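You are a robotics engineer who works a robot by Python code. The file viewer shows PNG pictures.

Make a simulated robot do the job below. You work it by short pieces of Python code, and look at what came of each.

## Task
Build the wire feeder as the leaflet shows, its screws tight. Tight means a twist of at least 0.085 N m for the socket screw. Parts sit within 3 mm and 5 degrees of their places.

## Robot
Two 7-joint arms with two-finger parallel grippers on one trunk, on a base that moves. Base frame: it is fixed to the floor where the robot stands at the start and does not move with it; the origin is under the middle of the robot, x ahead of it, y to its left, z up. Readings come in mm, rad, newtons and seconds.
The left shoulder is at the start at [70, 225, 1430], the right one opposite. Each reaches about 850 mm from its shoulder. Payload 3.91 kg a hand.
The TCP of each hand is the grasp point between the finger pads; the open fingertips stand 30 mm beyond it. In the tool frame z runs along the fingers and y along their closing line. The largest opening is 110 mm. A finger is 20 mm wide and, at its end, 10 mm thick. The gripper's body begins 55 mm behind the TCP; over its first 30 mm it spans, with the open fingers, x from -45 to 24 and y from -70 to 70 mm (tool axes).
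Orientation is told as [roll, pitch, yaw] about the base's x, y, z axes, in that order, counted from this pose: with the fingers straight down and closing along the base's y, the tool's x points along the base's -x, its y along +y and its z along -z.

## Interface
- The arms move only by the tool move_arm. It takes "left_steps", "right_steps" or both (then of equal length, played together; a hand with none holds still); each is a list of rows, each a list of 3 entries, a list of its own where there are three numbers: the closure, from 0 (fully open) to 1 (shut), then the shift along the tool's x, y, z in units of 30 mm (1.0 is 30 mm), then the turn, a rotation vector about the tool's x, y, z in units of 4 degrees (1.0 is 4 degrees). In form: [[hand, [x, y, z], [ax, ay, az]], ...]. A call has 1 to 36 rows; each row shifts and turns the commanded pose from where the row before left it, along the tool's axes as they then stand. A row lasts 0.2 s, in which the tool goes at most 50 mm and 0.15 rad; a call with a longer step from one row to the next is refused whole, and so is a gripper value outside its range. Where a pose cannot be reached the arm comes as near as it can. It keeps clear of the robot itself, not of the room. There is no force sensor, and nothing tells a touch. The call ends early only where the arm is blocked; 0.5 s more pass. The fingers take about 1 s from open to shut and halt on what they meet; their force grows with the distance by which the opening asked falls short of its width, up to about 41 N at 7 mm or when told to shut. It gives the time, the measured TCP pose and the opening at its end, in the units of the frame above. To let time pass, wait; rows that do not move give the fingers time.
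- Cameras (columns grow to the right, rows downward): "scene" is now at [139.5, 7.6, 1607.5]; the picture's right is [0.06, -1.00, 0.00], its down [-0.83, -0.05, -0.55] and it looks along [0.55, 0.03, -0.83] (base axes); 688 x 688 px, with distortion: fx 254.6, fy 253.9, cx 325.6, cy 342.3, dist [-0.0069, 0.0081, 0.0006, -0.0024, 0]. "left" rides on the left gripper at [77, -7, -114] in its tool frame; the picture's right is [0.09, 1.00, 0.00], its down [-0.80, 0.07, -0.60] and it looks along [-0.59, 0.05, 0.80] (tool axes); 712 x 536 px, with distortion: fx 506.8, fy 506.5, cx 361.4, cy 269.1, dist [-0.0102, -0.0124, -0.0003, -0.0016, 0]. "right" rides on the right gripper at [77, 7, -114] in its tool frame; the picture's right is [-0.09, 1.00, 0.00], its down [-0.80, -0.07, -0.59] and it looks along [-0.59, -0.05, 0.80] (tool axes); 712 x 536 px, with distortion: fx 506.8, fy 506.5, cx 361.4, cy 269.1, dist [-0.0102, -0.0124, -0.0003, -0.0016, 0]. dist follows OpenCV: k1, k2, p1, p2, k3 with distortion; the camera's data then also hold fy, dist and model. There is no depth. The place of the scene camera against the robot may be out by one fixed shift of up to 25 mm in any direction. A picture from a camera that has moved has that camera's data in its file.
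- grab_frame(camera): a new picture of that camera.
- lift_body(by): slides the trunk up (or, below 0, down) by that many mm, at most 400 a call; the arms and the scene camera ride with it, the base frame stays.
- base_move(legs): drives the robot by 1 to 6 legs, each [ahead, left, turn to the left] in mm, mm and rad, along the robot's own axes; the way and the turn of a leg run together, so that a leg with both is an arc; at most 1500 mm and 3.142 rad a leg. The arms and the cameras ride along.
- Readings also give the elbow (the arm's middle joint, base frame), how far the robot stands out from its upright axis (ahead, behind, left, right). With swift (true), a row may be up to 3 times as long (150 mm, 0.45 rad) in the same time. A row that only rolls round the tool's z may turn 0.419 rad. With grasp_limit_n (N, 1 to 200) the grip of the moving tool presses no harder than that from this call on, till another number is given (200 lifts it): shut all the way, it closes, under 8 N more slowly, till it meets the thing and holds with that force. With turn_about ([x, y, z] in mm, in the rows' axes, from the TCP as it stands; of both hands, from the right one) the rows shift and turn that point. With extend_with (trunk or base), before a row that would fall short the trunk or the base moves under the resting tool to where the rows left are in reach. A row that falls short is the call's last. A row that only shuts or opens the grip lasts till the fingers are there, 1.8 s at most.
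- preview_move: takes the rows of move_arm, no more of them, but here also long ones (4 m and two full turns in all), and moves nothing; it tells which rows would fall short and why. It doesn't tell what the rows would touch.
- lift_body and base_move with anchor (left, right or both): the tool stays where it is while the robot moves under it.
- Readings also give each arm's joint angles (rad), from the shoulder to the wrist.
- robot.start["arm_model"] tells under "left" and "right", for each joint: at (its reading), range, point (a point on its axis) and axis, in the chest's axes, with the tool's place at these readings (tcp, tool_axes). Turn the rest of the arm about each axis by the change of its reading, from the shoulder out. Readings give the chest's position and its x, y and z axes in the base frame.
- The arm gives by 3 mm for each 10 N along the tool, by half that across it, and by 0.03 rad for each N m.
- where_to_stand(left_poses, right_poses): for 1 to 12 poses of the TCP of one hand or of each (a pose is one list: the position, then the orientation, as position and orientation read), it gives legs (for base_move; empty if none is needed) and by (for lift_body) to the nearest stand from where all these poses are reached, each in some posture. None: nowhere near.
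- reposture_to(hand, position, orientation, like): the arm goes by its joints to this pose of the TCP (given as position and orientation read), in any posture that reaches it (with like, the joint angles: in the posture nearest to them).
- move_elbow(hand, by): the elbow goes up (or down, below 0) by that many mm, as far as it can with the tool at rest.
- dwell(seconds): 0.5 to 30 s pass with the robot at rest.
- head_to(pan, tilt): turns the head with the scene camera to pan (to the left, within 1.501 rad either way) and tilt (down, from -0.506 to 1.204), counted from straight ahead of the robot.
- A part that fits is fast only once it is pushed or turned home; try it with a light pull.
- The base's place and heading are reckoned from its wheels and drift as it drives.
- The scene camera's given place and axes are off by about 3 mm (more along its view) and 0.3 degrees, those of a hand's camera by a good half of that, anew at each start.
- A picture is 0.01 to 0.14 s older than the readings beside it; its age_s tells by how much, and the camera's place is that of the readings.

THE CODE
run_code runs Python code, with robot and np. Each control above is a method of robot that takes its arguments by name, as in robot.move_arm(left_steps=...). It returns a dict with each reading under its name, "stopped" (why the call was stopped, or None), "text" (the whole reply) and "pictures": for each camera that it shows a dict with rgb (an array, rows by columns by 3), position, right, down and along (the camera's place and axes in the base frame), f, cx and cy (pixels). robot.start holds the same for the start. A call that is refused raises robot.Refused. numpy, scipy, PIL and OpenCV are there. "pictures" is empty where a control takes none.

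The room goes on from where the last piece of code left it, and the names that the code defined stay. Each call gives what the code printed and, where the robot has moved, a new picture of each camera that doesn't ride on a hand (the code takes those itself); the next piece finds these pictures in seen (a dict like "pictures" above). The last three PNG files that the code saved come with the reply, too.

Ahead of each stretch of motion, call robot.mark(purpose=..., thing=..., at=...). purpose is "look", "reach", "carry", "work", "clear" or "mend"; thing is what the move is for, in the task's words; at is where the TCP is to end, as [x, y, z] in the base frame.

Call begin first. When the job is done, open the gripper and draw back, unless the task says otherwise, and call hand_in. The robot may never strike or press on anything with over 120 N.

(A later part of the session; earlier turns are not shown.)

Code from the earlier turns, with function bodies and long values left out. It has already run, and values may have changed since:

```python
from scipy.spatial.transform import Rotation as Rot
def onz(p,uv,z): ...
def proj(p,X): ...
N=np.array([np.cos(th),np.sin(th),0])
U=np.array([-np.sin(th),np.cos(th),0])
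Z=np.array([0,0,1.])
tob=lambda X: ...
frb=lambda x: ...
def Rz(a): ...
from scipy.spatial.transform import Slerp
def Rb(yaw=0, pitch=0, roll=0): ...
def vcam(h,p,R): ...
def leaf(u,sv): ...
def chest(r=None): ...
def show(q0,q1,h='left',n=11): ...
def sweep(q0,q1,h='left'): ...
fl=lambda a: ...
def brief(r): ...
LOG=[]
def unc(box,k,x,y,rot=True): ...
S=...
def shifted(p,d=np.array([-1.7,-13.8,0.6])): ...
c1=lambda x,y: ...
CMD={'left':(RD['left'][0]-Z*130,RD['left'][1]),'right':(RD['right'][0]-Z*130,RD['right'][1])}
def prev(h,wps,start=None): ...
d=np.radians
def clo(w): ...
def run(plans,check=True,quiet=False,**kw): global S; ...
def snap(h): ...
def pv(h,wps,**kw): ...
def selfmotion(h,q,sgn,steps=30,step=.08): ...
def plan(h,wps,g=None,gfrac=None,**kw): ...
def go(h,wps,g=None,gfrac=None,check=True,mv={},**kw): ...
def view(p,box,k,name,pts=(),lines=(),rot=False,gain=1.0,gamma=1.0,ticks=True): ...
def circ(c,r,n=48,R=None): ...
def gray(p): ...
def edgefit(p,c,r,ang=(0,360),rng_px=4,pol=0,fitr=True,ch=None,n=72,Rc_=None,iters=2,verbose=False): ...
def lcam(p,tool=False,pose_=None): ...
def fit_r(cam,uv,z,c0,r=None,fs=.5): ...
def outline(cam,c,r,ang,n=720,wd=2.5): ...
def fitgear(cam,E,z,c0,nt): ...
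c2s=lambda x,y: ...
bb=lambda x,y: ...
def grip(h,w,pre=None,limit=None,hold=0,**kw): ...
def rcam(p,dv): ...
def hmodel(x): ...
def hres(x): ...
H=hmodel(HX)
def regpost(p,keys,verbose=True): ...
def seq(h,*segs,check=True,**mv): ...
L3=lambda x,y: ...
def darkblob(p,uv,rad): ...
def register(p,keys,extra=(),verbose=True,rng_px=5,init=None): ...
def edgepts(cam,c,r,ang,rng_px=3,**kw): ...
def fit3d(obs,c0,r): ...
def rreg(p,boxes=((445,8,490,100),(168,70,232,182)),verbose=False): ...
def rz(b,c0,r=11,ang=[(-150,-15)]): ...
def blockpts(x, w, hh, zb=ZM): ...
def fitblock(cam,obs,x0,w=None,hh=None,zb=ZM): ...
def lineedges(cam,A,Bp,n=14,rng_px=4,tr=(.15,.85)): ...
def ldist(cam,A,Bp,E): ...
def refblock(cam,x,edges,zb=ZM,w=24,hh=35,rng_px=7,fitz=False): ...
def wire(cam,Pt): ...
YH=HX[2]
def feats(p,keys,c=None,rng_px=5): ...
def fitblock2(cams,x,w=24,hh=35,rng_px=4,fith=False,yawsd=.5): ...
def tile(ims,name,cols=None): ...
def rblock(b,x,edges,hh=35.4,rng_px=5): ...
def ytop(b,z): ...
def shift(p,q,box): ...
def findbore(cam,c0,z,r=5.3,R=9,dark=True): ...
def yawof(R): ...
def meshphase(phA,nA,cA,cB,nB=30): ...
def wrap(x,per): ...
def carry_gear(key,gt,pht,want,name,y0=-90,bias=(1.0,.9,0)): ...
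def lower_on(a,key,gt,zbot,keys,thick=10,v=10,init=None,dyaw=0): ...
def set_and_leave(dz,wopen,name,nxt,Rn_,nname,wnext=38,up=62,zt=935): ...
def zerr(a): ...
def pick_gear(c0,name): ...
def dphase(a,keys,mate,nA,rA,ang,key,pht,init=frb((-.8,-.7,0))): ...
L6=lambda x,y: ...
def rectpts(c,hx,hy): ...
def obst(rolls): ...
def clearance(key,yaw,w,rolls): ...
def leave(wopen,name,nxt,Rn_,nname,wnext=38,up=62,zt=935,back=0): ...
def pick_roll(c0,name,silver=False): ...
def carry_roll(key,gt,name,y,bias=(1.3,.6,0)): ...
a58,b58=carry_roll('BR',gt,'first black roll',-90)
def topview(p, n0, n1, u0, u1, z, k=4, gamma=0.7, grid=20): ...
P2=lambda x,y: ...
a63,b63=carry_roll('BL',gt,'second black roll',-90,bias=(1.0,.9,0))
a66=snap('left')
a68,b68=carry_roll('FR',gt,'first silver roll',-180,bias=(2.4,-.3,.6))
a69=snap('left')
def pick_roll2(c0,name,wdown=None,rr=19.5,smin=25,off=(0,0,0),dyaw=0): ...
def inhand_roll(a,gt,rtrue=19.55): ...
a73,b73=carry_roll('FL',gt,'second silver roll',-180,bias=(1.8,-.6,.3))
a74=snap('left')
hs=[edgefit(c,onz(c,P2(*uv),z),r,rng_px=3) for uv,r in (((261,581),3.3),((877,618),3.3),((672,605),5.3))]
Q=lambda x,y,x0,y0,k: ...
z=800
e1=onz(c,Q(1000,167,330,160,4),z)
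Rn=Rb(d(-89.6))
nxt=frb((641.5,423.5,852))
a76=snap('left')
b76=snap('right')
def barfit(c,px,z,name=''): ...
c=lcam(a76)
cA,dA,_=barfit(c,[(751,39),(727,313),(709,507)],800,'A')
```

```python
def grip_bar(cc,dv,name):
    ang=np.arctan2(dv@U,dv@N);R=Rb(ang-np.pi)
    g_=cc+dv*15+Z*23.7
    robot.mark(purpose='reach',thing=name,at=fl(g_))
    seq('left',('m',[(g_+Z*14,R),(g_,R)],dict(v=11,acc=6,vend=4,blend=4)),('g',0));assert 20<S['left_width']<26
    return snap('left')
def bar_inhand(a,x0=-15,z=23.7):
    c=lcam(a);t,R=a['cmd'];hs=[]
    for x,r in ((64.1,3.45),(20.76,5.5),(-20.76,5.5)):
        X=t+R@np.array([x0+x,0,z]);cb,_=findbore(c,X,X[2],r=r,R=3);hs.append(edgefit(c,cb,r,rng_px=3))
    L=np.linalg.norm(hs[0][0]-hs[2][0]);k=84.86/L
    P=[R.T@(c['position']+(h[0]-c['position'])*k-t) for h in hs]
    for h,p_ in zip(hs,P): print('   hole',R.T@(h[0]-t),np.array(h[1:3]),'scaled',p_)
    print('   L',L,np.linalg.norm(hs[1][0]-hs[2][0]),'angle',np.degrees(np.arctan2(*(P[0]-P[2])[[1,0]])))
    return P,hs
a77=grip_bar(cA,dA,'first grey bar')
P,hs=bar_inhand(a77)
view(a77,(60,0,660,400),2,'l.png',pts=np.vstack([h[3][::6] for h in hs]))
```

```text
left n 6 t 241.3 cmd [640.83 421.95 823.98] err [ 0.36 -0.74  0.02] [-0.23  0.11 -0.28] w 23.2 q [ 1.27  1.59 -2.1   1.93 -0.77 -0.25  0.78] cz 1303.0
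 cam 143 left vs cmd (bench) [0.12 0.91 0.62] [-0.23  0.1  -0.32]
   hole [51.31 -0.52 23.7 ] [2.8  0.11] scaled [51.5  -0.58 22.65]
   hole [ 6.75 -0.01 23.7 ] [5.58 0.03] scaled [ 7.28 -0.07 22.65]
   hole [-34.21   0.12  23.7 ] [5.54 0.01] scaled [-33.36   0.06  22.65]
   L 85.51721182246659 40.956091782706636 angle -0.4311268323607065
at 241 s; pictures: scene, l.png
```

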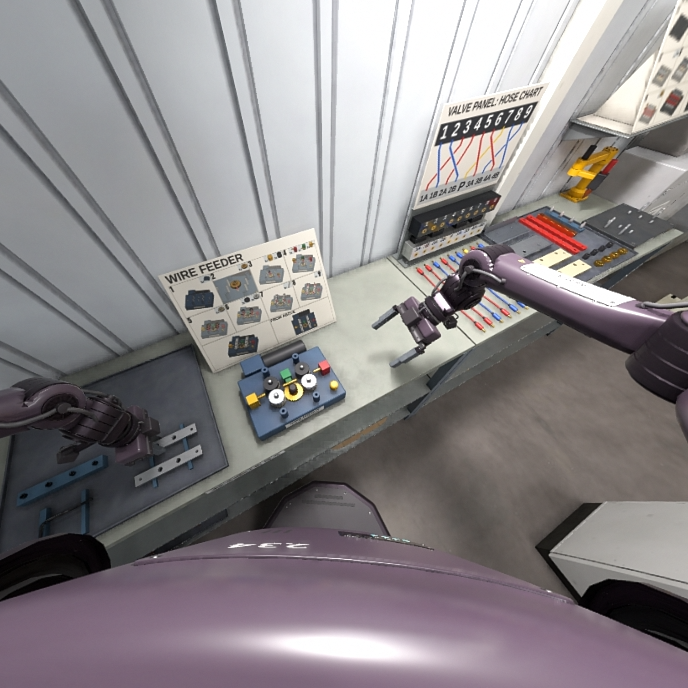

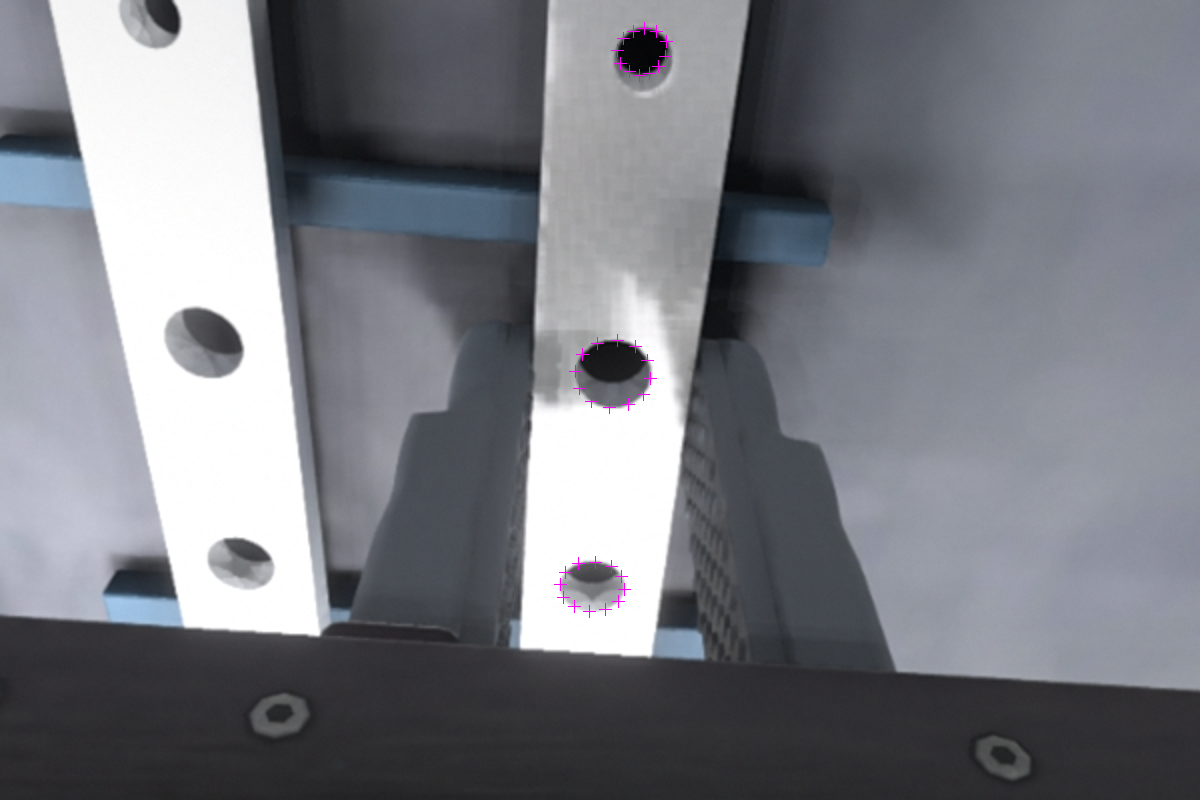

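```python
def bar_inhand(a,x0=-14,z=23.7,show=None):
    c=lcam(a,tool=False);t,R=a['cmd'];hs=[];y=yawof(R)
    for x,r in ((64.1,3.5),(20.76,5.5),(-20.76,5.5)):
        X=t+R@np.array([x0+x,0,z]);hs.append(edgefit(c,X,r,rng_px=2.5,iters=3,pol=1))
    P=[R.T@(h[0]-t) for h in hs]
    for h,p_ in zip(hs,P): print('   hole',p_,np.array(h[1:3]))
    print('   L',np.linalg.norm(P[0]-P[2]),np.linalg.norm(P[1]-P[2]),'angle',np.degrees(np.arctan2(*(P[0]-P[2])[[1,0]])))
    es=[]
    for sy in (-1,1):
        E=np.vstack([lineedges(c,t+R@np.array([xa,sy*11.8,z]),t+R@np.array([xb,sy*11.8,z]),rng_px=3,tr=(0,1),n=10) for xa,xb in ((55,18),(-28,-48))])
        Xs=np.array([R.T@(onz(c,e,t[2]-z)-t) for e in E]);f=np.polyfit(Xs[:,0],Xs[:,1],1);print('   edge',f[1],np.degrees(f[0]),np.std(Xs[:,1]-np.polyval(f,Xs[:,0])));es.append(E)
    if show: view(a,(250,0,470,340),3,show,pts=np.vstack([h[3][::6] for h in hs]+es))
    return P,hs
P,hs=bar_inhand(a77,show='l.png')
```

```text
hole [50.32 -0.27 23.7 ] [3.55 0.03]
   hole [ 6.75 -0.02 23.7 ] [5.58 0.03]
   hole [-34.21   0.12  23.7 ] [5.54 0.  ]
   L 84.52774793057975 40.95609097261805 angle -0.265848285646851
   edge -12.085073975281668 -0.28899842339445625 0.028387965366533
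   edge 12.053190580987915 -0.26481663523119603 0.030807053525675542
at 241 s; pictures: l.png
```

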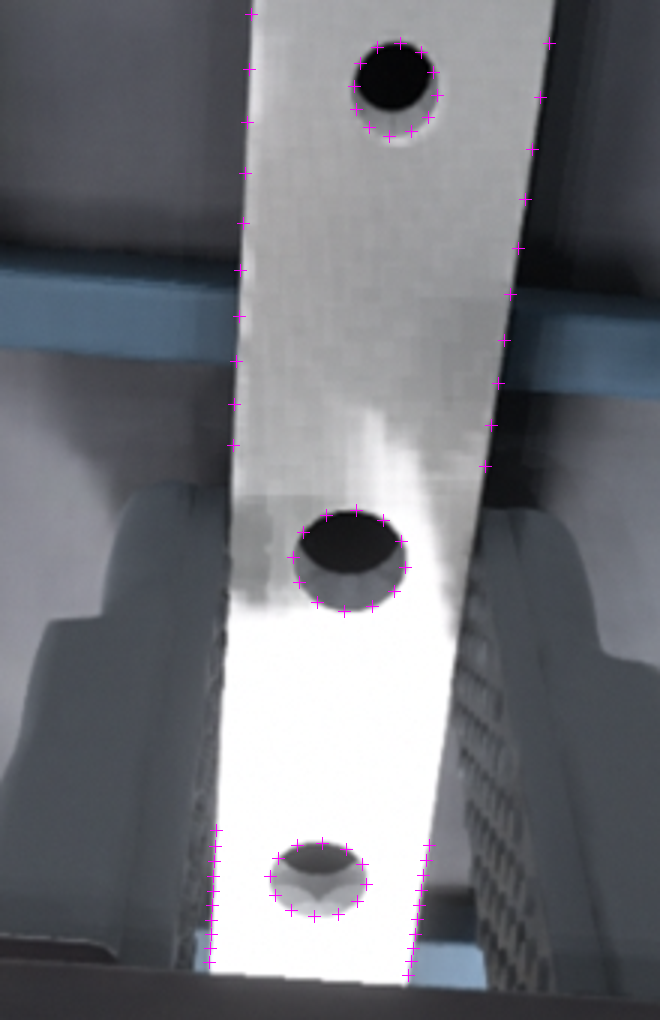

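```python
BT=7.6
def carry_bar(side,gb,ang,name,bias=(1.8,-.4,0)):
    R=Rb(d(-180+ang)+YH);p0,Rs=CMD['left']
    mid_=(H['pF'+side]+H['pB'+side])/2
    tg=np.r_[mid_[:2],867+3.5+BT]-R@gb+frb(bias)
    robot.mark(purpose='carry',thing=name,at=fl(tg-Z*14))
    mid=(p0+tg)/2;mid[2]=940;dv=p0-tg;dv[2]=0;dv/=np.linalg.norm(dv)
    seq('left',('m',[(p0+Z*62,Rs),(mid,Slerp([0,1],Rot.from_matrix([Rs,R]))(.6).as_matrix()),(tg+dv*35+Z*24,R),(tg+Z*10,R),(tg,R)],dict(blend=22,vend=5)))
    return snap('left'),snap('right')
gb=np.array([-13.9,.05,24.0])
a78,b78=carry_bar('R',gb,-.27+.15,'first grey bar')
P,hs=bar_inhand(a78,z=24.)
t,R=CMD['left'];ks=['FL','BL','bcap','pFL','pBL','ycap','pBR','BR','FR']
view(a78,(0,0,712,400),2,'l.png',pts=[proj(lcam(a78,pose_=(t+frb((-1.8,.4,0)),R)),H[k])[0] for k in ks]);view(b78,(220,100,480,300),5,'r.png',rot=True)
```

```text
left n 21 t 246.6 cmd [635.8   28.01 902.1 ] err [ 1.7   0.48 -0.3 ] [ 0.11  0.23 -0.07] w 23.2 q [ 1.5   0.44 -1.91  1.6  -1.2  -0.08  0.14] cz 1302.5
 cam 144 left vs cmd (bench) [-0.08  0.19  0.8 ] [0.08 0.28 0.01]
 cam 145 right vs cmd (bench) [-0.24  0.15  0.3 ] [ 0.06  0.01 -0.28]
   hole [50.36 -0.22 24.  ] [3.57 0.  ]
   hole [ 6.65  0.   24.  ] [5.67 0.04]
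   hole [-34.45   0.2   24.  ] [5.61 0.04]
   L 84.81626425133075 41.101113116436814 angle -0.280579239146893
   edge -11.984794645713329 -0.3081102841893567 0.059442355827689426
   edge 11.958303437357431 -0.21655078142305342 0.09081473813120086
at 247 s; pictures: scene, l.png, r.png
```

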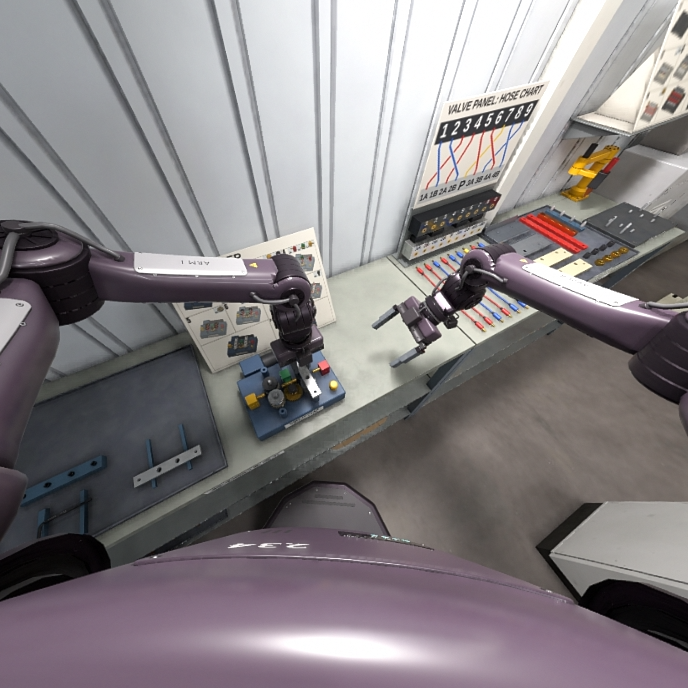

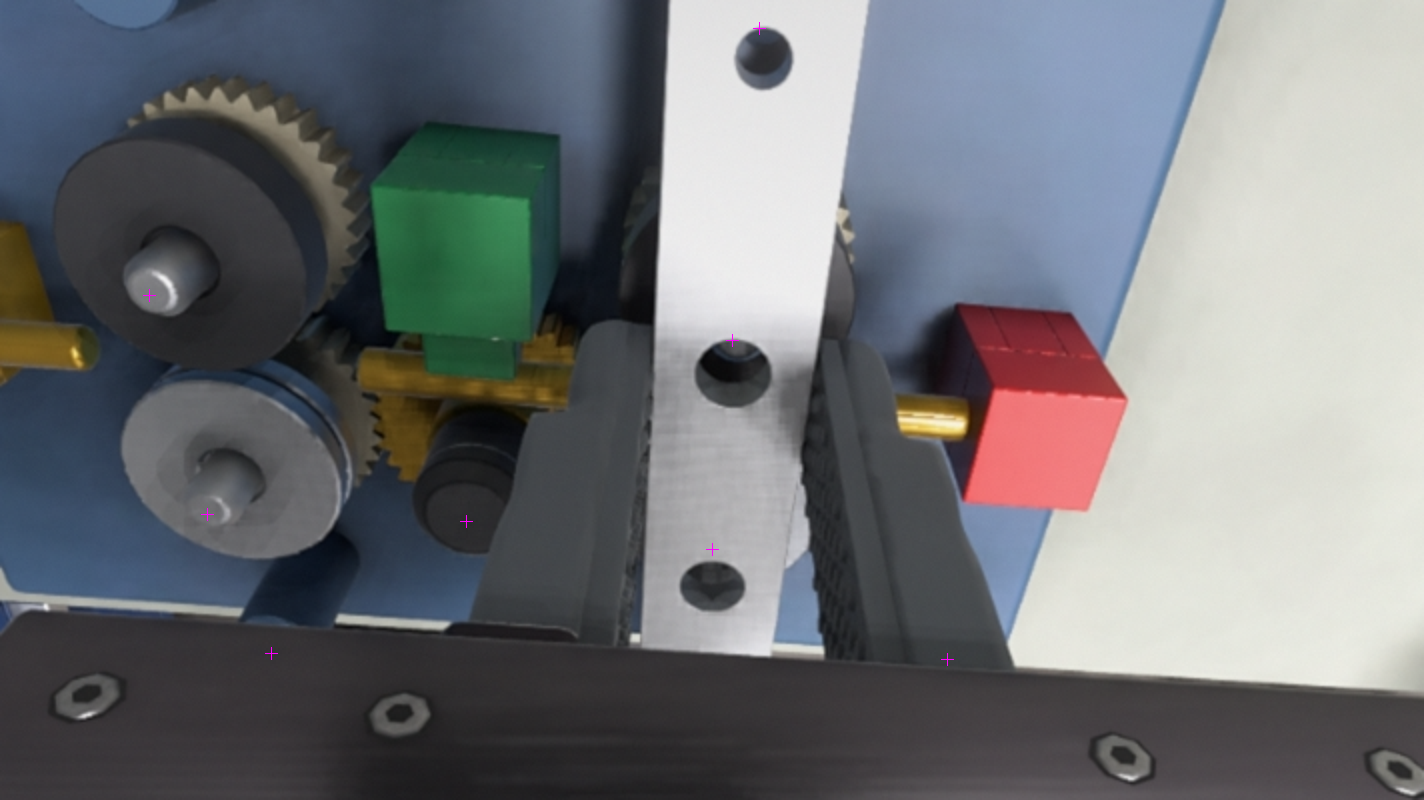

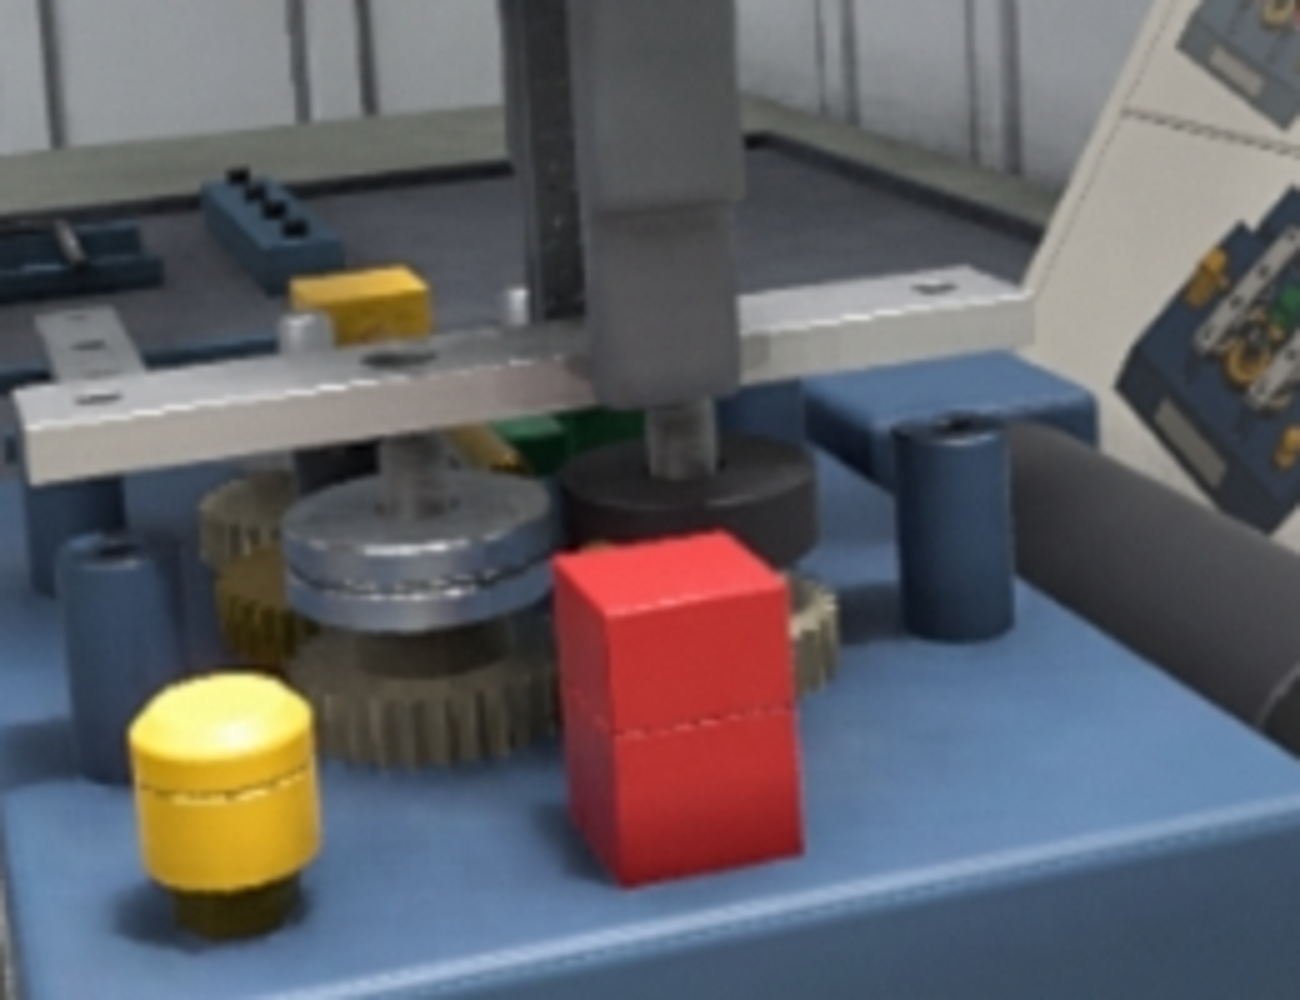

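```python
def quad_px(cam,C,rng_px=4,tr=(.15,.85),sides=(0,1,2,3)):
    """corner pixels of a flat quad from its four edges"""
    Ls={}
    for i in sides:
        E=lineedges(cam,C[i],C[(i+1)%4],rng_px=rng_px,tr=tr,n=12)
        Xs=np.array([onz(cam,e,C[0][2]) for e in E])[:,:2]
        for it in range(3):
            m=Xs.mean(0);v=np.linalg.svd(Xs-m)[2][0];r=(Xs-m)@np.array([-v[1],v[0]])
            if it<2: Xs=Xs[np.abs(r)<max(.06,2*np.median(np.abs(r)))]
        Ls[i]=(m,v)
    out={}
    for i in range(4):
        j=(i-1)%4
        if i in Ls and j in Ls:
            (m1,v1),(m2,v2)=Ls[j],Ls[i];s_=np.linalg.solve(np.c_[v1,-v2],m2-m1);out[i]=np.r_[m1+v1*s_[0],C[0][2]]
    return out
def sq(cn,cu,z=860.5,h=12): return np.array([frb((cn+a*h,cu+b*h,z)) for a,b in ((-1,-1),(1,-1),(1,1),(-1,1))])
GD={'red':sq(620.9,-29.1),'green':sq(644.6,73.9),'yellow':sq(618.4,175.5)}
for p,names in ((a68,['red']),(a69,['red']),(a58,['green']),(a63,['green']),(a73,['yellow','green']),(a74,['yellow','green'])):
    for nm in names:
        try:
            o=quad_px(p['cam'],GD[nm],rng_px=5);o=quad_px(p['cam'],np.array([o[i] for i in range(4)]),rng_px=2)
            print(p['id'],nm,[tob(o[i])[:2] for i in range(4)])
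        except Exception as e: print(p['id'],nm,'fail',e)
```

```text
127 red [array([609.06, -40.25]), array([632.75, -39.96]), array([632.24, -16.3 ]), array([608.76, -16.74])]
129 red [array([609.77, -40.12]), array([633.23, -39.89]), array([632.9 , -16.16]), array([609.24, -16.71])]
108 green [array([632.52,  62.12]), array([656.53,  62.18]), array([656.49,  85.65]), array([632.46,  85.94])]
118 green [array([632.93,  62.64]), array([656.73,  62.94]), array([656.19,  86.85]), array([633.15,  83.76])]
136 yellow [array([607.54, 163.79]), array([631.46, 164.  ]), array([631.05, 187.83]), array([607.21, 187.63])]
136 green [array([633.51,  62.34]), array([657.2 ,  62.45]), array([653.94,  86.09]), array([633.68,  85.91])]
138 yellow [array([607.53, 164.26]), array([631.78, 164.48]), array([631.02, 188.43]), array([607.3, 188.3])]
138 green [array([633.42,  62.15]), array([657.02,  62.16]), array([656.67,  85.99]), array([633.72,  85.85])]
at 247 s; pictures: none, as the robot has not moved
```

```python
def mk(l): return np.array([frb((n,u,860.5)) for n,u in l])
GD['red']=mk([(609.2,-40.3),(632.85,-40.05),(632.55,-16.35),(608.9,-16.65)])
GD['green']=mk([(633.1,62.2),(656.85,62.4),(656.55,86.1),(632.85,85.9)])
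GD['yellow']=mk([(607.3,163.9),(631.2,164.1),(630.9,187.9),(607.05,187.7)])
def guide_obs(p,cam,names,sg=.6):
    ex=[]
    for nm in names:
        o=quad_px(cam,GD[nm],rng_px=5);o=quad_px(cam,np.array([o[i] for i in range(4)]),rng_px=2)
        ex+=[(GD[nm][i],proj(cam,o[i])[0],sg) for i in range(4)]
    return ex
t,R=CMD['left']
c0_=lcam(a78,pose_=(t+frb((-2.8,.9,0)),R))
ex=guide_obs(a78,c0_,['red','green'])
ta,Ra=register(a78,['BL','FL'],extra=ex,init=frb((-2.8,.9,0)))
gb=np.array([-13.9,.1,24.0])
def bar_err(ta,Ra,side,gb,ang):
    dv=np.array([np.cos(d(ang)),np.sin(d(ang)),0])
    B_=ta+Ra@(gb+64.1*dv);F_=ta+Ra@(gb-64.1*dv)
    eb=tob(H['pB'+side]-B_);ef=tob(H['pF'+side]-F_);print('  rear end needs',eb,'front end needs',ef)
    return (eb+ef)/2,np.degrees((eb[1]-ef[1])/128.2)
print(bar_err(ta,Ra,'R',gb,-.27))
cc=a78['cam']
view(a78,(0,0,712,400),2,'l.png',pts=[proj(cc,e_[0])[0] for e_ in ex]+[proj(cc,H[k])[0] for k in ks])
view(a78,(330,0,410,220),8,'l2.png',gamma=.6,lines=[proj(cc,circ(H['BR'],3.2)),proj(cc,circ(H['pBR'],3.))])
```

```text
reg 144 offset [-2.84  1.27 -0.07] rot [ 0.   -0.02  0.23] res [ 1.04 -2.43 -0.39 -0.6   0.3  -0.07 -0.01  0.32  0.53 -1.37 -0.08 -0.55  0.52  1.4  -1.45  0.83 -0.81  0.14  0.04  1.02]
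  rear end needs [  1.04  -1.19 -21.47] front end needs [  1.02  -0.34 -21.44]
(array([  1.03,  -0.76, -21.46]), np.float64(-0.3825398528029459))
at 247 s; pictures: l.png, l2.png
```

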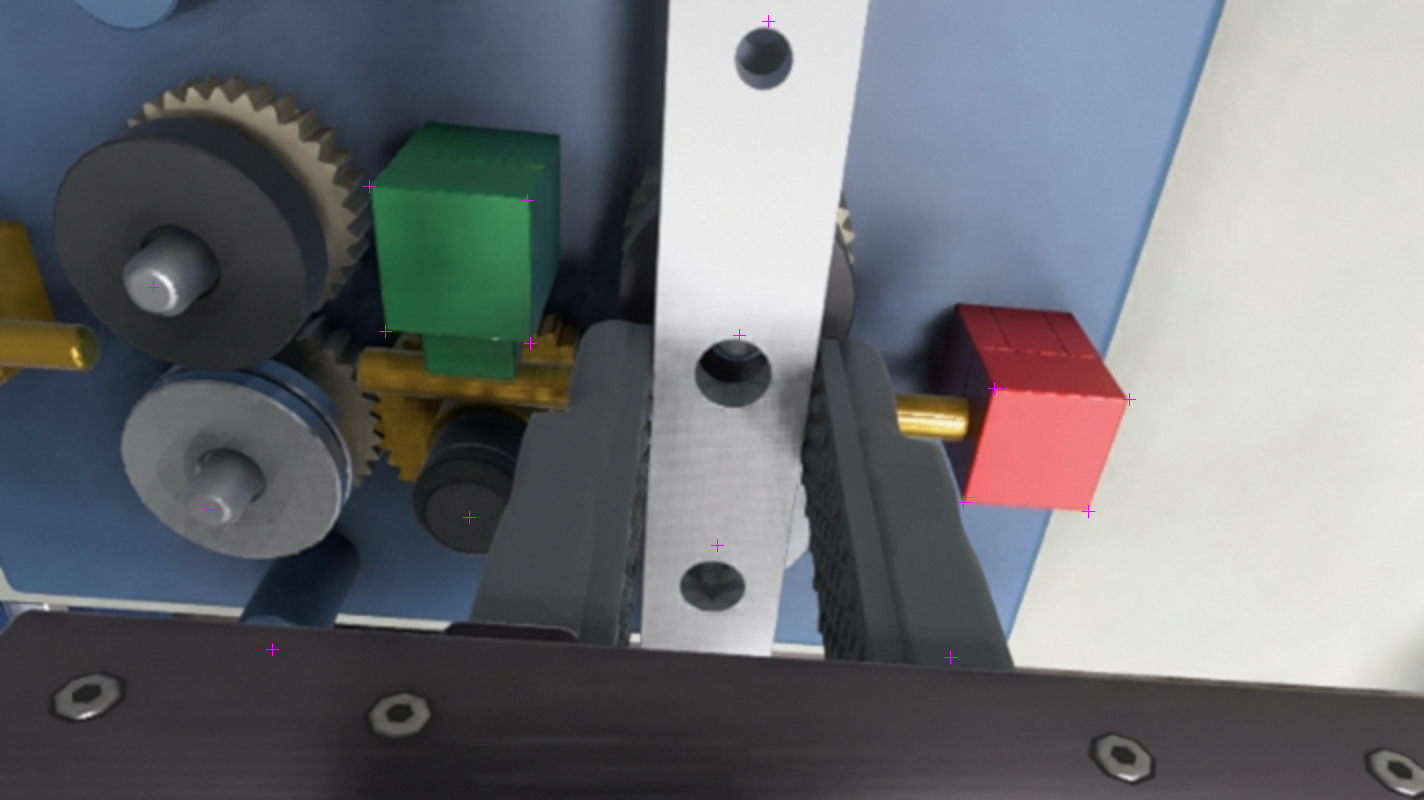

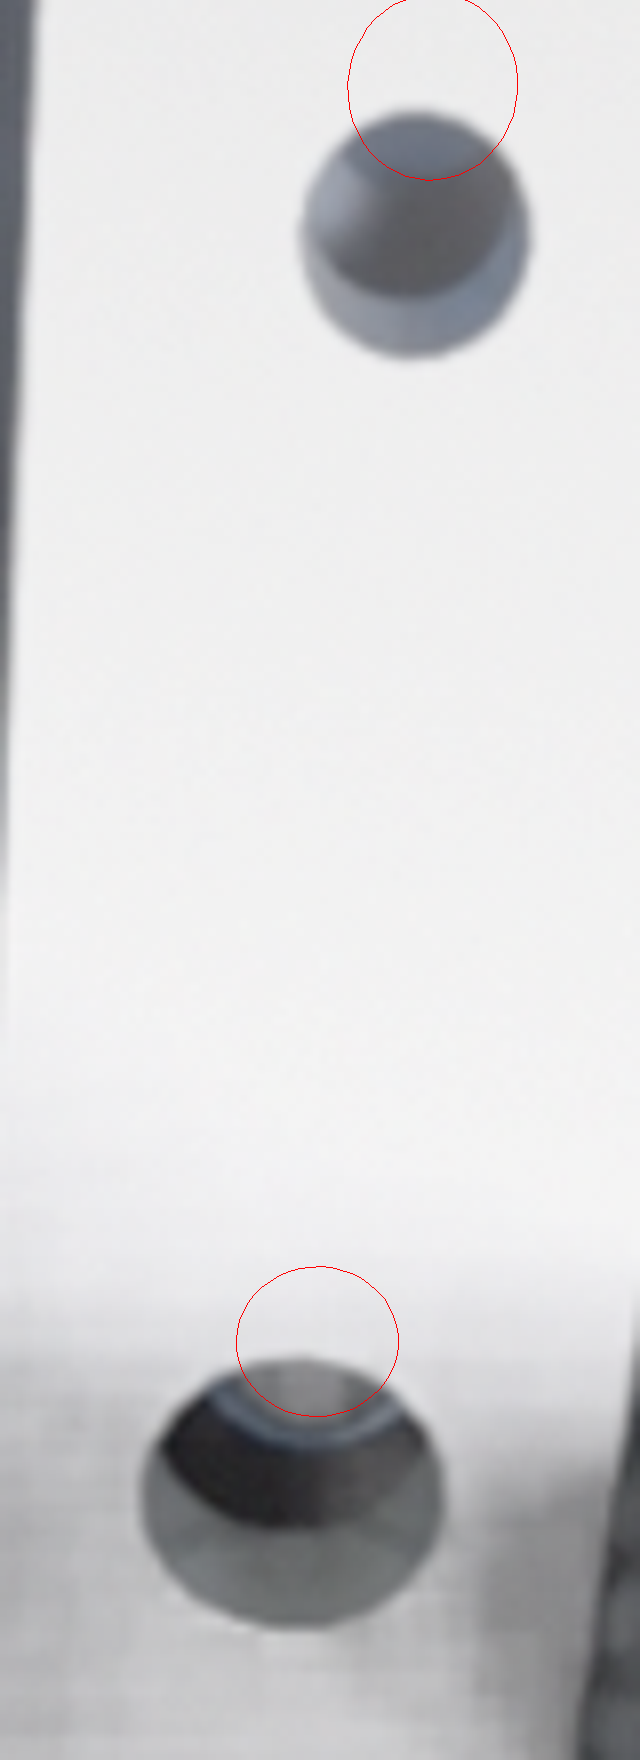

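```python
def shift_bar(dv,dyaw,dz,gb,first=1.5,v=7):
    p0,R=CMD['left'];cb=p0+R@gb;R2=Rz(d(dyaw))@R;p1=cb+frb(dv)-R2@gb
    go('left',[(p1-Z*first,R2),(p1-Z*dz,R2)] if dz>first else [(p1-Z*dz,R2)],v=v,acc=3,vend=2.5,blend=.5)
shift_bar((1.0,-.6,0),-.35,21.45-BT-.7,gb)
a79=snap('left');b79=snap('right')
P,hs=bar_inhand(a79,z=24.)
t,R=CMD['left'];c0_=lcam(a79,pose_=(t+frb((-2.8,.9,0)),R))
ex=guide_obs(a79,c0_,['red','green'])
ta,Ra=register(a79,['BL','FL'],extra=ex,init=frb((-2.8,.9,0)))
print(bar_err(ta,Ra,'R',gb,-.27));cc=a79['cam']
view(a79,(0,0,712,400),2,'l.png')
tile([view(a79,(355,5,410,60),12,None,gamma=.7),view(a79,(340,160,395,215),12,None,gamma=.7),view(a79,(330,265,385,320),12,None,gamma=.7)],'l2.png');view(b79,(220,100,480,300),5,'r.png',rot=True)
```

```text
left n 4 t 247.7 cmd [636.8   27.32 888.95] err [-0.02  1.13 -0.05] [-0.    0.17  0.1 ] w 23.2 q [ 1.47  0.42 -1.93  1.57 -1.18 -0.09  0.12] cz 1302.5
 cam 146 left vs cmd (bench) [-0.11 -0.1  -0.95] [0.1 0.3 0.2]
 cam 147 right vs cmd (bench) [-0.43  0.09  0.3 ] [ 0.06  0.01 -0.28]
   hole [50.36 -0.2  24.  ] [3.56 0.  ]
   hole [ 6.61 -0.   24.  ] [5.7  0.03]
   hole [-34.56   0.2   24.  ] [5.69 0.05]
   L 84.91949354429757 41.172236841408946 angle -0.2755962106148417
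   edge -11.992497964338702 -0.3063118930086509 0.021736509352208035
   edge 11.983264746046762 -0.2456248486410512 0.18569733396237947
  reg 146 offset [-2.29  1.09  0.28] rot [-0.03 -0.    0.06] res [ 1.05 -2.54 -0.11 -0.24  0.44 -0.05 -0.03  0.15  0.31 -0.46 -0.11 -0.36 -2.55  0.59  0.25  1.75 -1.54 -0.59  0.46  1.67]
  rear end needs [-0.52  0.15 -8.67] front end needs [-0.52 -0.17 -8.66]
(array([-0.52, -0.01, -8.66]), np.float64(0.14019622699150466))
at 248 s; pictures: scene, l.png, l2.png, r.png
```

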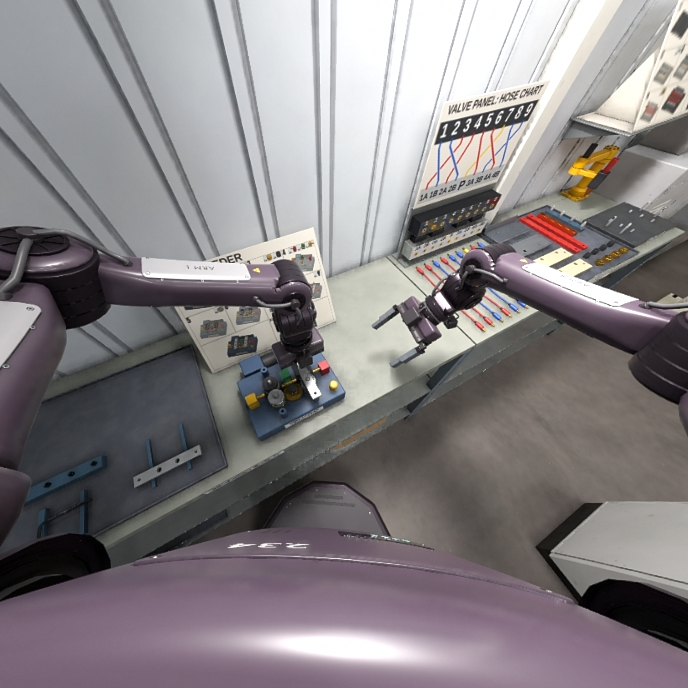

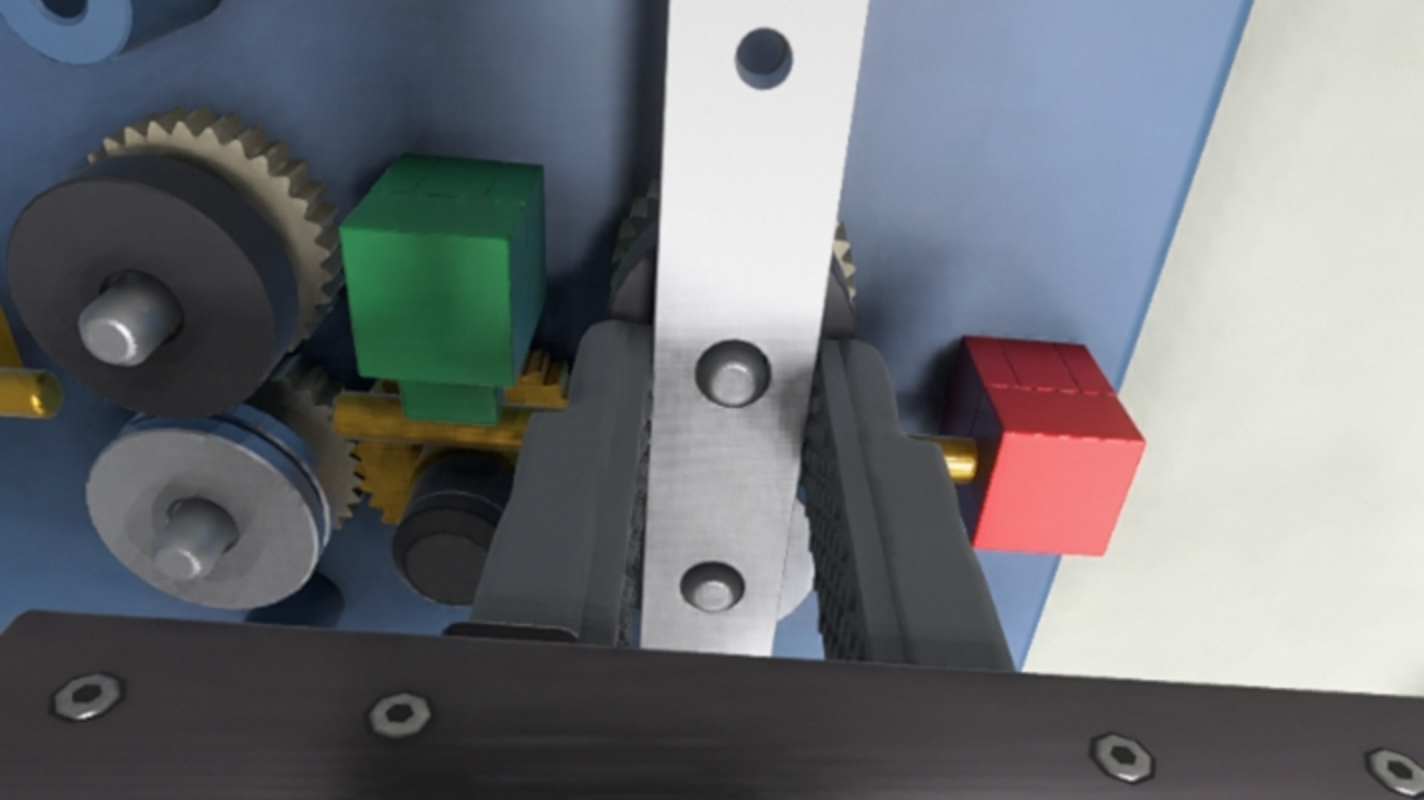

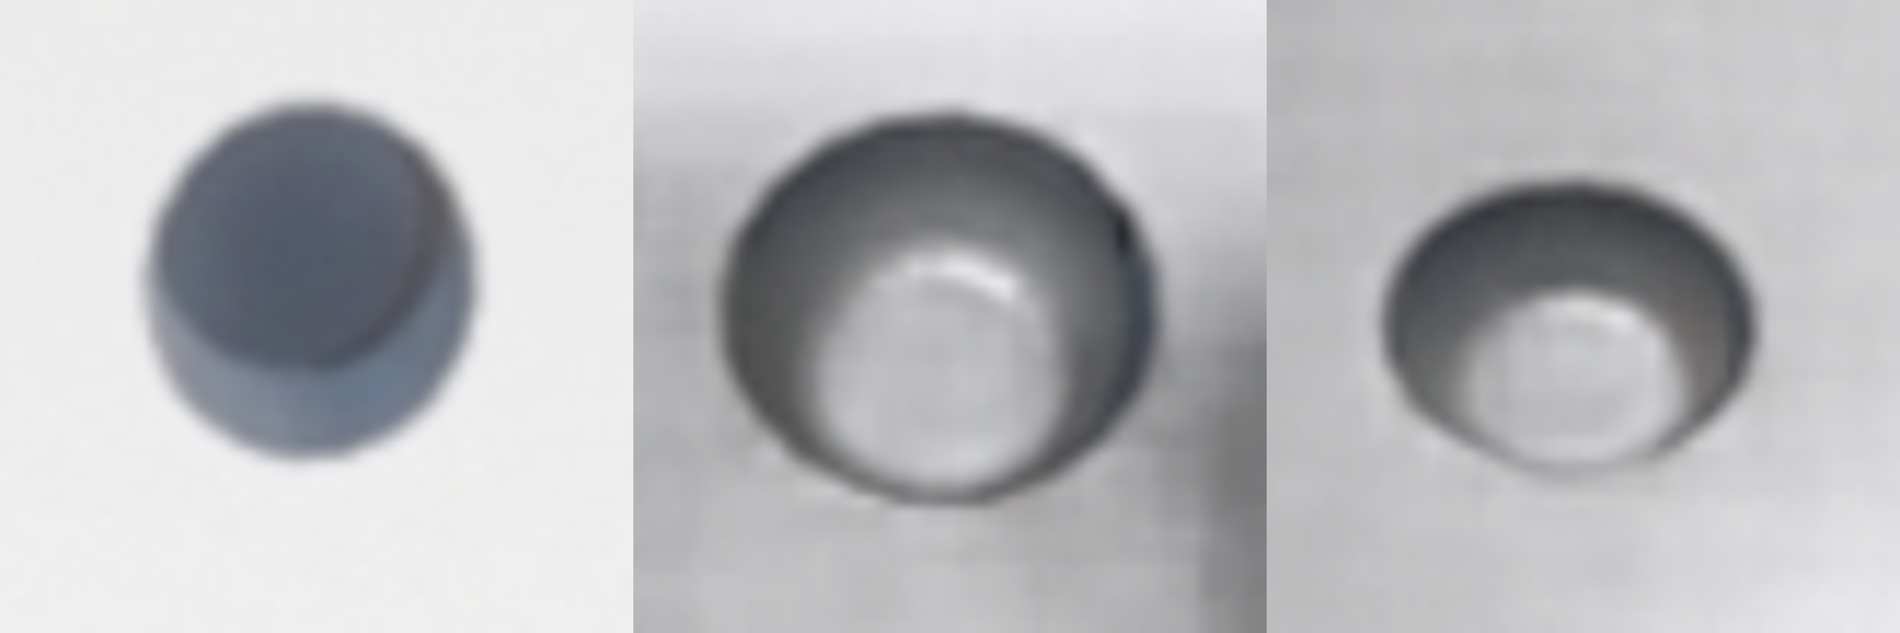

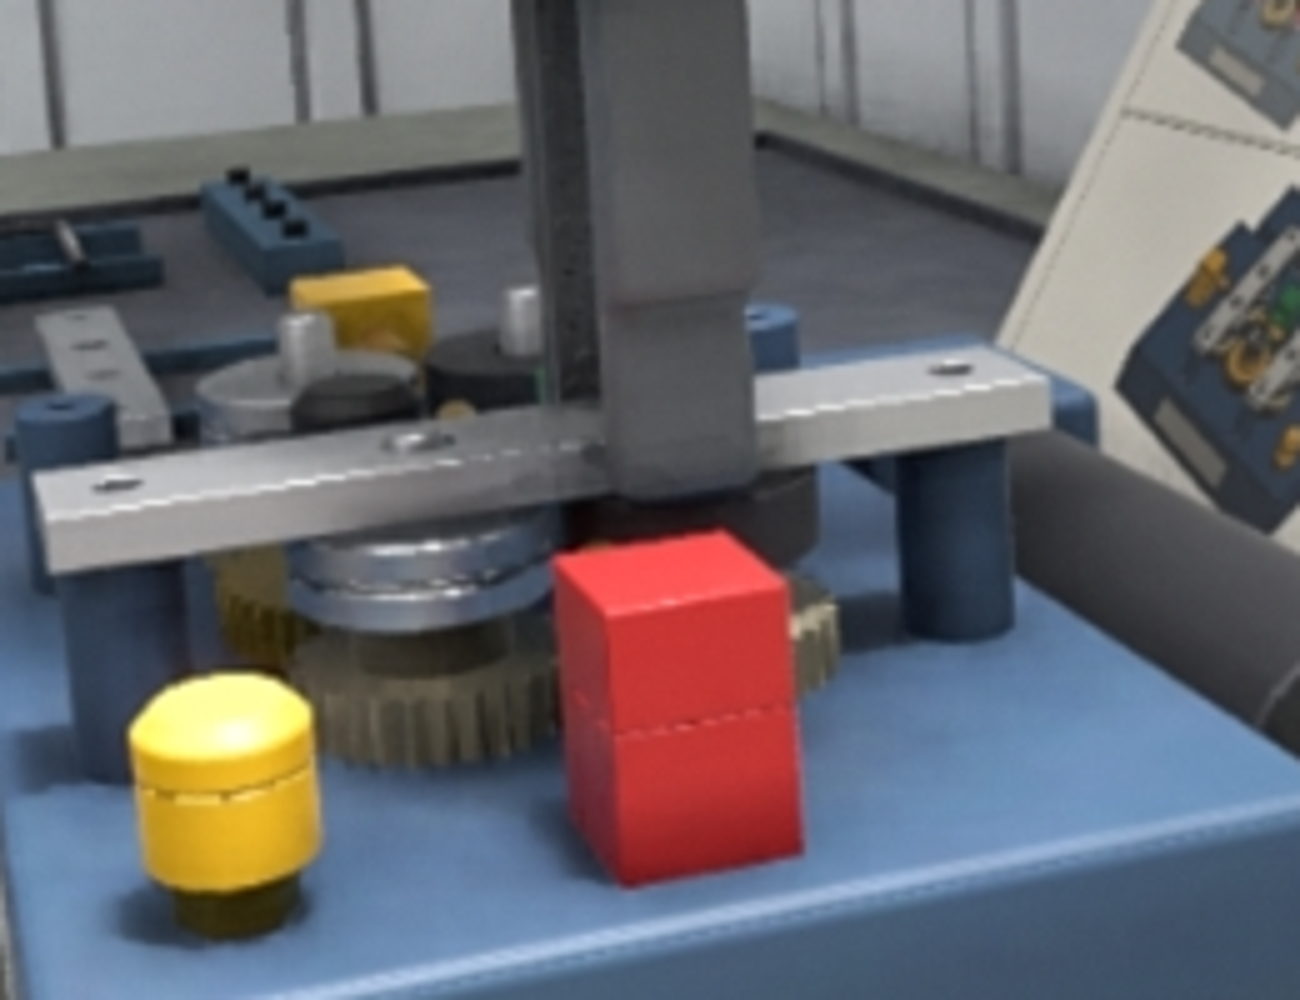

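```python
c=lcam(a79);t,R=a79['cmd']
Tl=lambda x,y,z:t+R@np.array([x,y,z])
for zt in (21.5,22.3,23.):
    o1=edgefit(c,Tl(6.6,0,zt),3.2,rng_px=2.5,iters=3,pol=-1,ang=(-120,120)if 0 else (0,360));o2=edgefit(c,Tl(-34.5,.2,zt),3.2,rng_px=2.5,iters=3,pol=-1)
    print(zt,R.T@(o1[0]-t),o1[1:3],R.T@(o2[0]-t),o2[1:3])
a=a79['rgb'].astype(float)
q=dict(a79);sub=a[5:60,355:410];lo,hi=25,110
q['rgb']=np.clip((a-lo)/(hi-lo)*255,0,255).astype(np.uint8)
view(q,(360,10,404,50),22,'l.png',lines=[proj(c,circ(Tl(50.36,-.2,24),3.5)),proj(c,circ(Tl(50.36,-.2,24+7.6),3.5)),proj(c,circ(Tl(50.36,-.2,32.3),3.0))])
# the post's hole in a clear picture
p=a63;cc=p['cam']
for k in ('pFL','pBL'):
    for r in (2.6,3.4): o=edgefit(cc,H[k],r,rng_px=1.8);print(k,tob(o[0]-H[k]),o[1:3])
uv=proj(cc,H['pBL'])[0].astype(int);view(p,(uv[0]-30,uv[1]-28,uv[0]+30,uv[1]+28),14,'l2.png',gamma=.7)
```

```text
21.5 [ 6.3   0.03 21.5 ] (np.float64(3.25058739500682), 0.07286633012360189) [-34.36   0.35  21.5 ] (np.float64(3.1916637986248526), 0.0496076352400856)
22.3 [ 5.89  0.07 22.3 ] (np.float64(3.2726758603822743), 0.07183531414383149) [-35.03   0.39  22.3 ] (np.float64(3.2092585640952804), 0.05117132478224229)
23.0 [ 5.52  0.11 23.  ] (np.float64(3.2891855469435956), 0.06885611646681444) [-35.6    0.43  23.  ] (np.float64(3.2281855968359814), 0.050464654416009225)
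pFL [0.38 0.14 0.  ] (np.float64(2.9999522146924824), 0.02881423592753385)
pFL [0.39 0.12 0.  ] (np.float64(3.0130588879070204), 0.023758636105552622)
pBL [-0.09  0.09  0.  ] (np.float64(3.565923946183371), 0.06881089937903528)
pBL [0.   0.12 0.  ] (np.float64(3.6273032623312176), 0.053765645077837654)
at 248 s; pictures: l.png, l2.png
```

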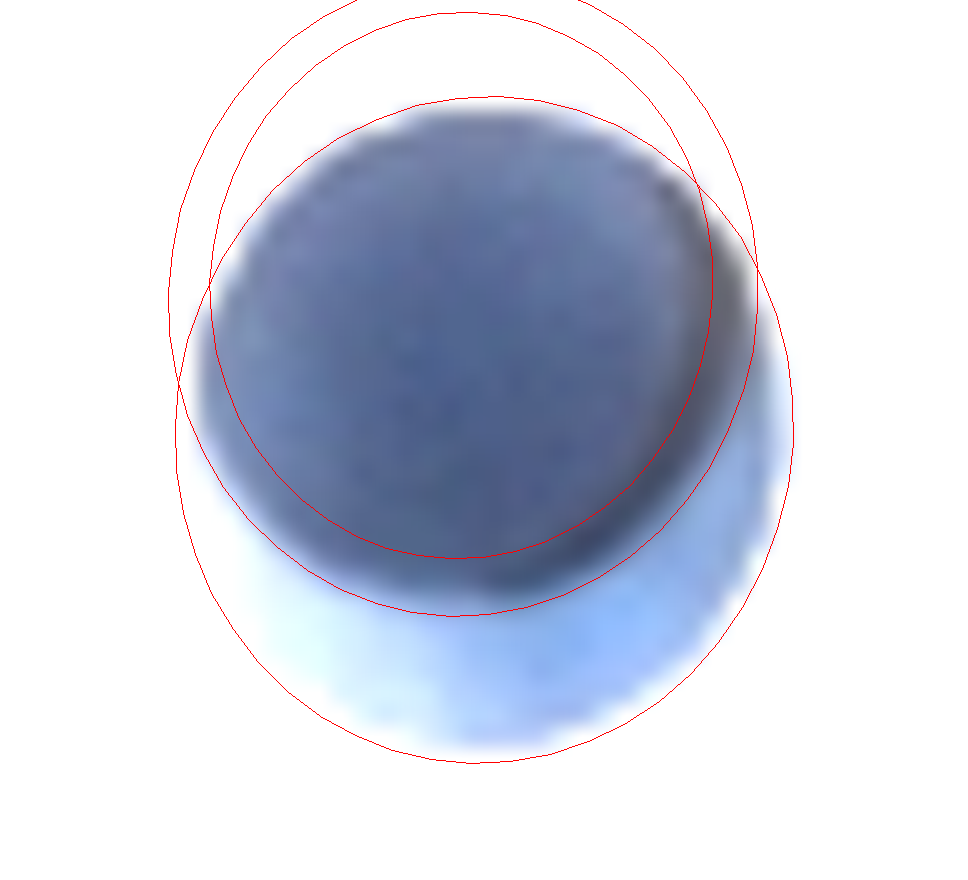

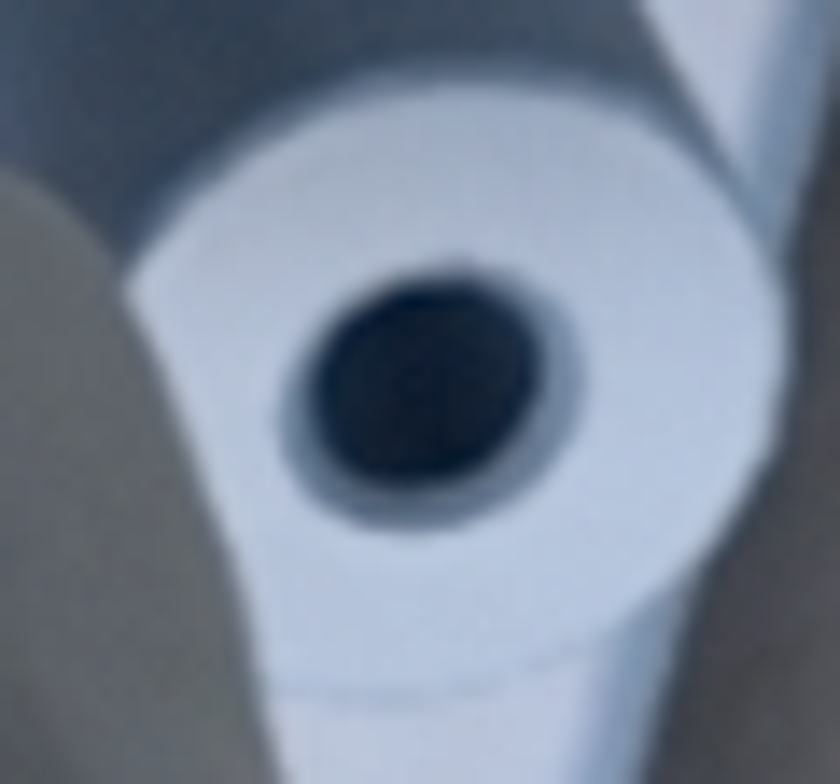

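```python
shift_bar((-.3,0,0),0.05,1.4,gb)
a80=snap('left');b80=snap('right')
P,hs=bar_inhand(a80,z=24.)
t,R=CMD['left'];c0_=lcam(a80,pose_=(t+frb((-2.4,1,0)),R))
ex=guide_obs(a80,c0_,['red','green'])
ta,Ra=register(a80,['BL','FL'],extra=ex,init=frb((-2.4,1,0)))
print(bar_err(ta,Ra,'R',gb,-.27))
c=lcam(a80)
for zt in (21.,21.5):
    o1=edgefit(c,Tl(6.6,0,zt),3.2,rng_px=2.5,iters=3,pol=-1);o2=edgefit(c,Tl(-34.5,.2,zt),3.2,rng_px=2.5,iters=3,pol=-1)
    print(zt,R.T@(o1[0]-t),R.T@(o2[0]-t))
def stretch(p,lo,hi):
    q=dict(p);q['rgb']=np.clip((p['rgb'].astype(float)-lo)/(hi-lo)*255,0,255).astype(np.uint8);return q
tile([view(stretch(a80,25,130),(355,5,410,60),12,None),view(a80,(340,160,395,215),12,None,gamma=.7),view(a80,(330,265,385,320),12,None,gamma=.7)],'l2.png');view(b80,(220,100,480,300),5,'r.png',rot=True)
```

```text
left n 1 t 248.3 cmd [636.5   27.34 887.55] err [0.12 0.64 1.05] [-0.    0.06  0.17] w 23.2 q [ 1.47  0.42 -1.93  1.57 -1.18 -0.09  0.12] cz 1302.6
 cam 148 left vs cmd (bench) [-0.12 -0.5   0.25] [0.08 0.22 0.2 ]
 cam 149 right vs cmd (bench) [-0.46  0.18  0.4 ] [ 0.06 -0.   -0.28]
   hole [50.36 -0.2  24.  ] [3.56 0.  ]
   hole [ 6.49 -0.05 24.  ] [5.78 0.04]
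   hole [-34.75   0.14  24.  ] [5.82 0.11]
   L 85.11565488803024 41.24155037174396 angle -0.22884666322266578
   edge -11.996564642280873 -0.28051384157301484 0.02607648182480604
   edge 11.942351324719088 -0.21582661548094664 0.1980420024559313
  reg 148 offset [-2.14  0.67  0.73] rot [-0.02 -0.03  0.06] res [ 0.81 -2.63 -0.48 -1.03  0.58 -0.21  0.1   0.17  0.33 -0.39 -0.18 -0.51 -3.8   0.46  0.66  0.9  -2.15  0.55  0.4   0.83]
  rear end needs [-0.38  0.5  -7.74] front end needs [-0.38  0.3  -7.67]
(array([-0.38,  0.4 , -7.71]), np.float64(0.08824621987228229))
21.0 [ 6.16 -0.27 21.  ] [-34.59  -0.01  21.  ]
21.5 [ 5.9  -0.24 21.5 ] [-35.     0.02  21.5 ]
at 248 s; pictures: scene, l2.png, r.png
```

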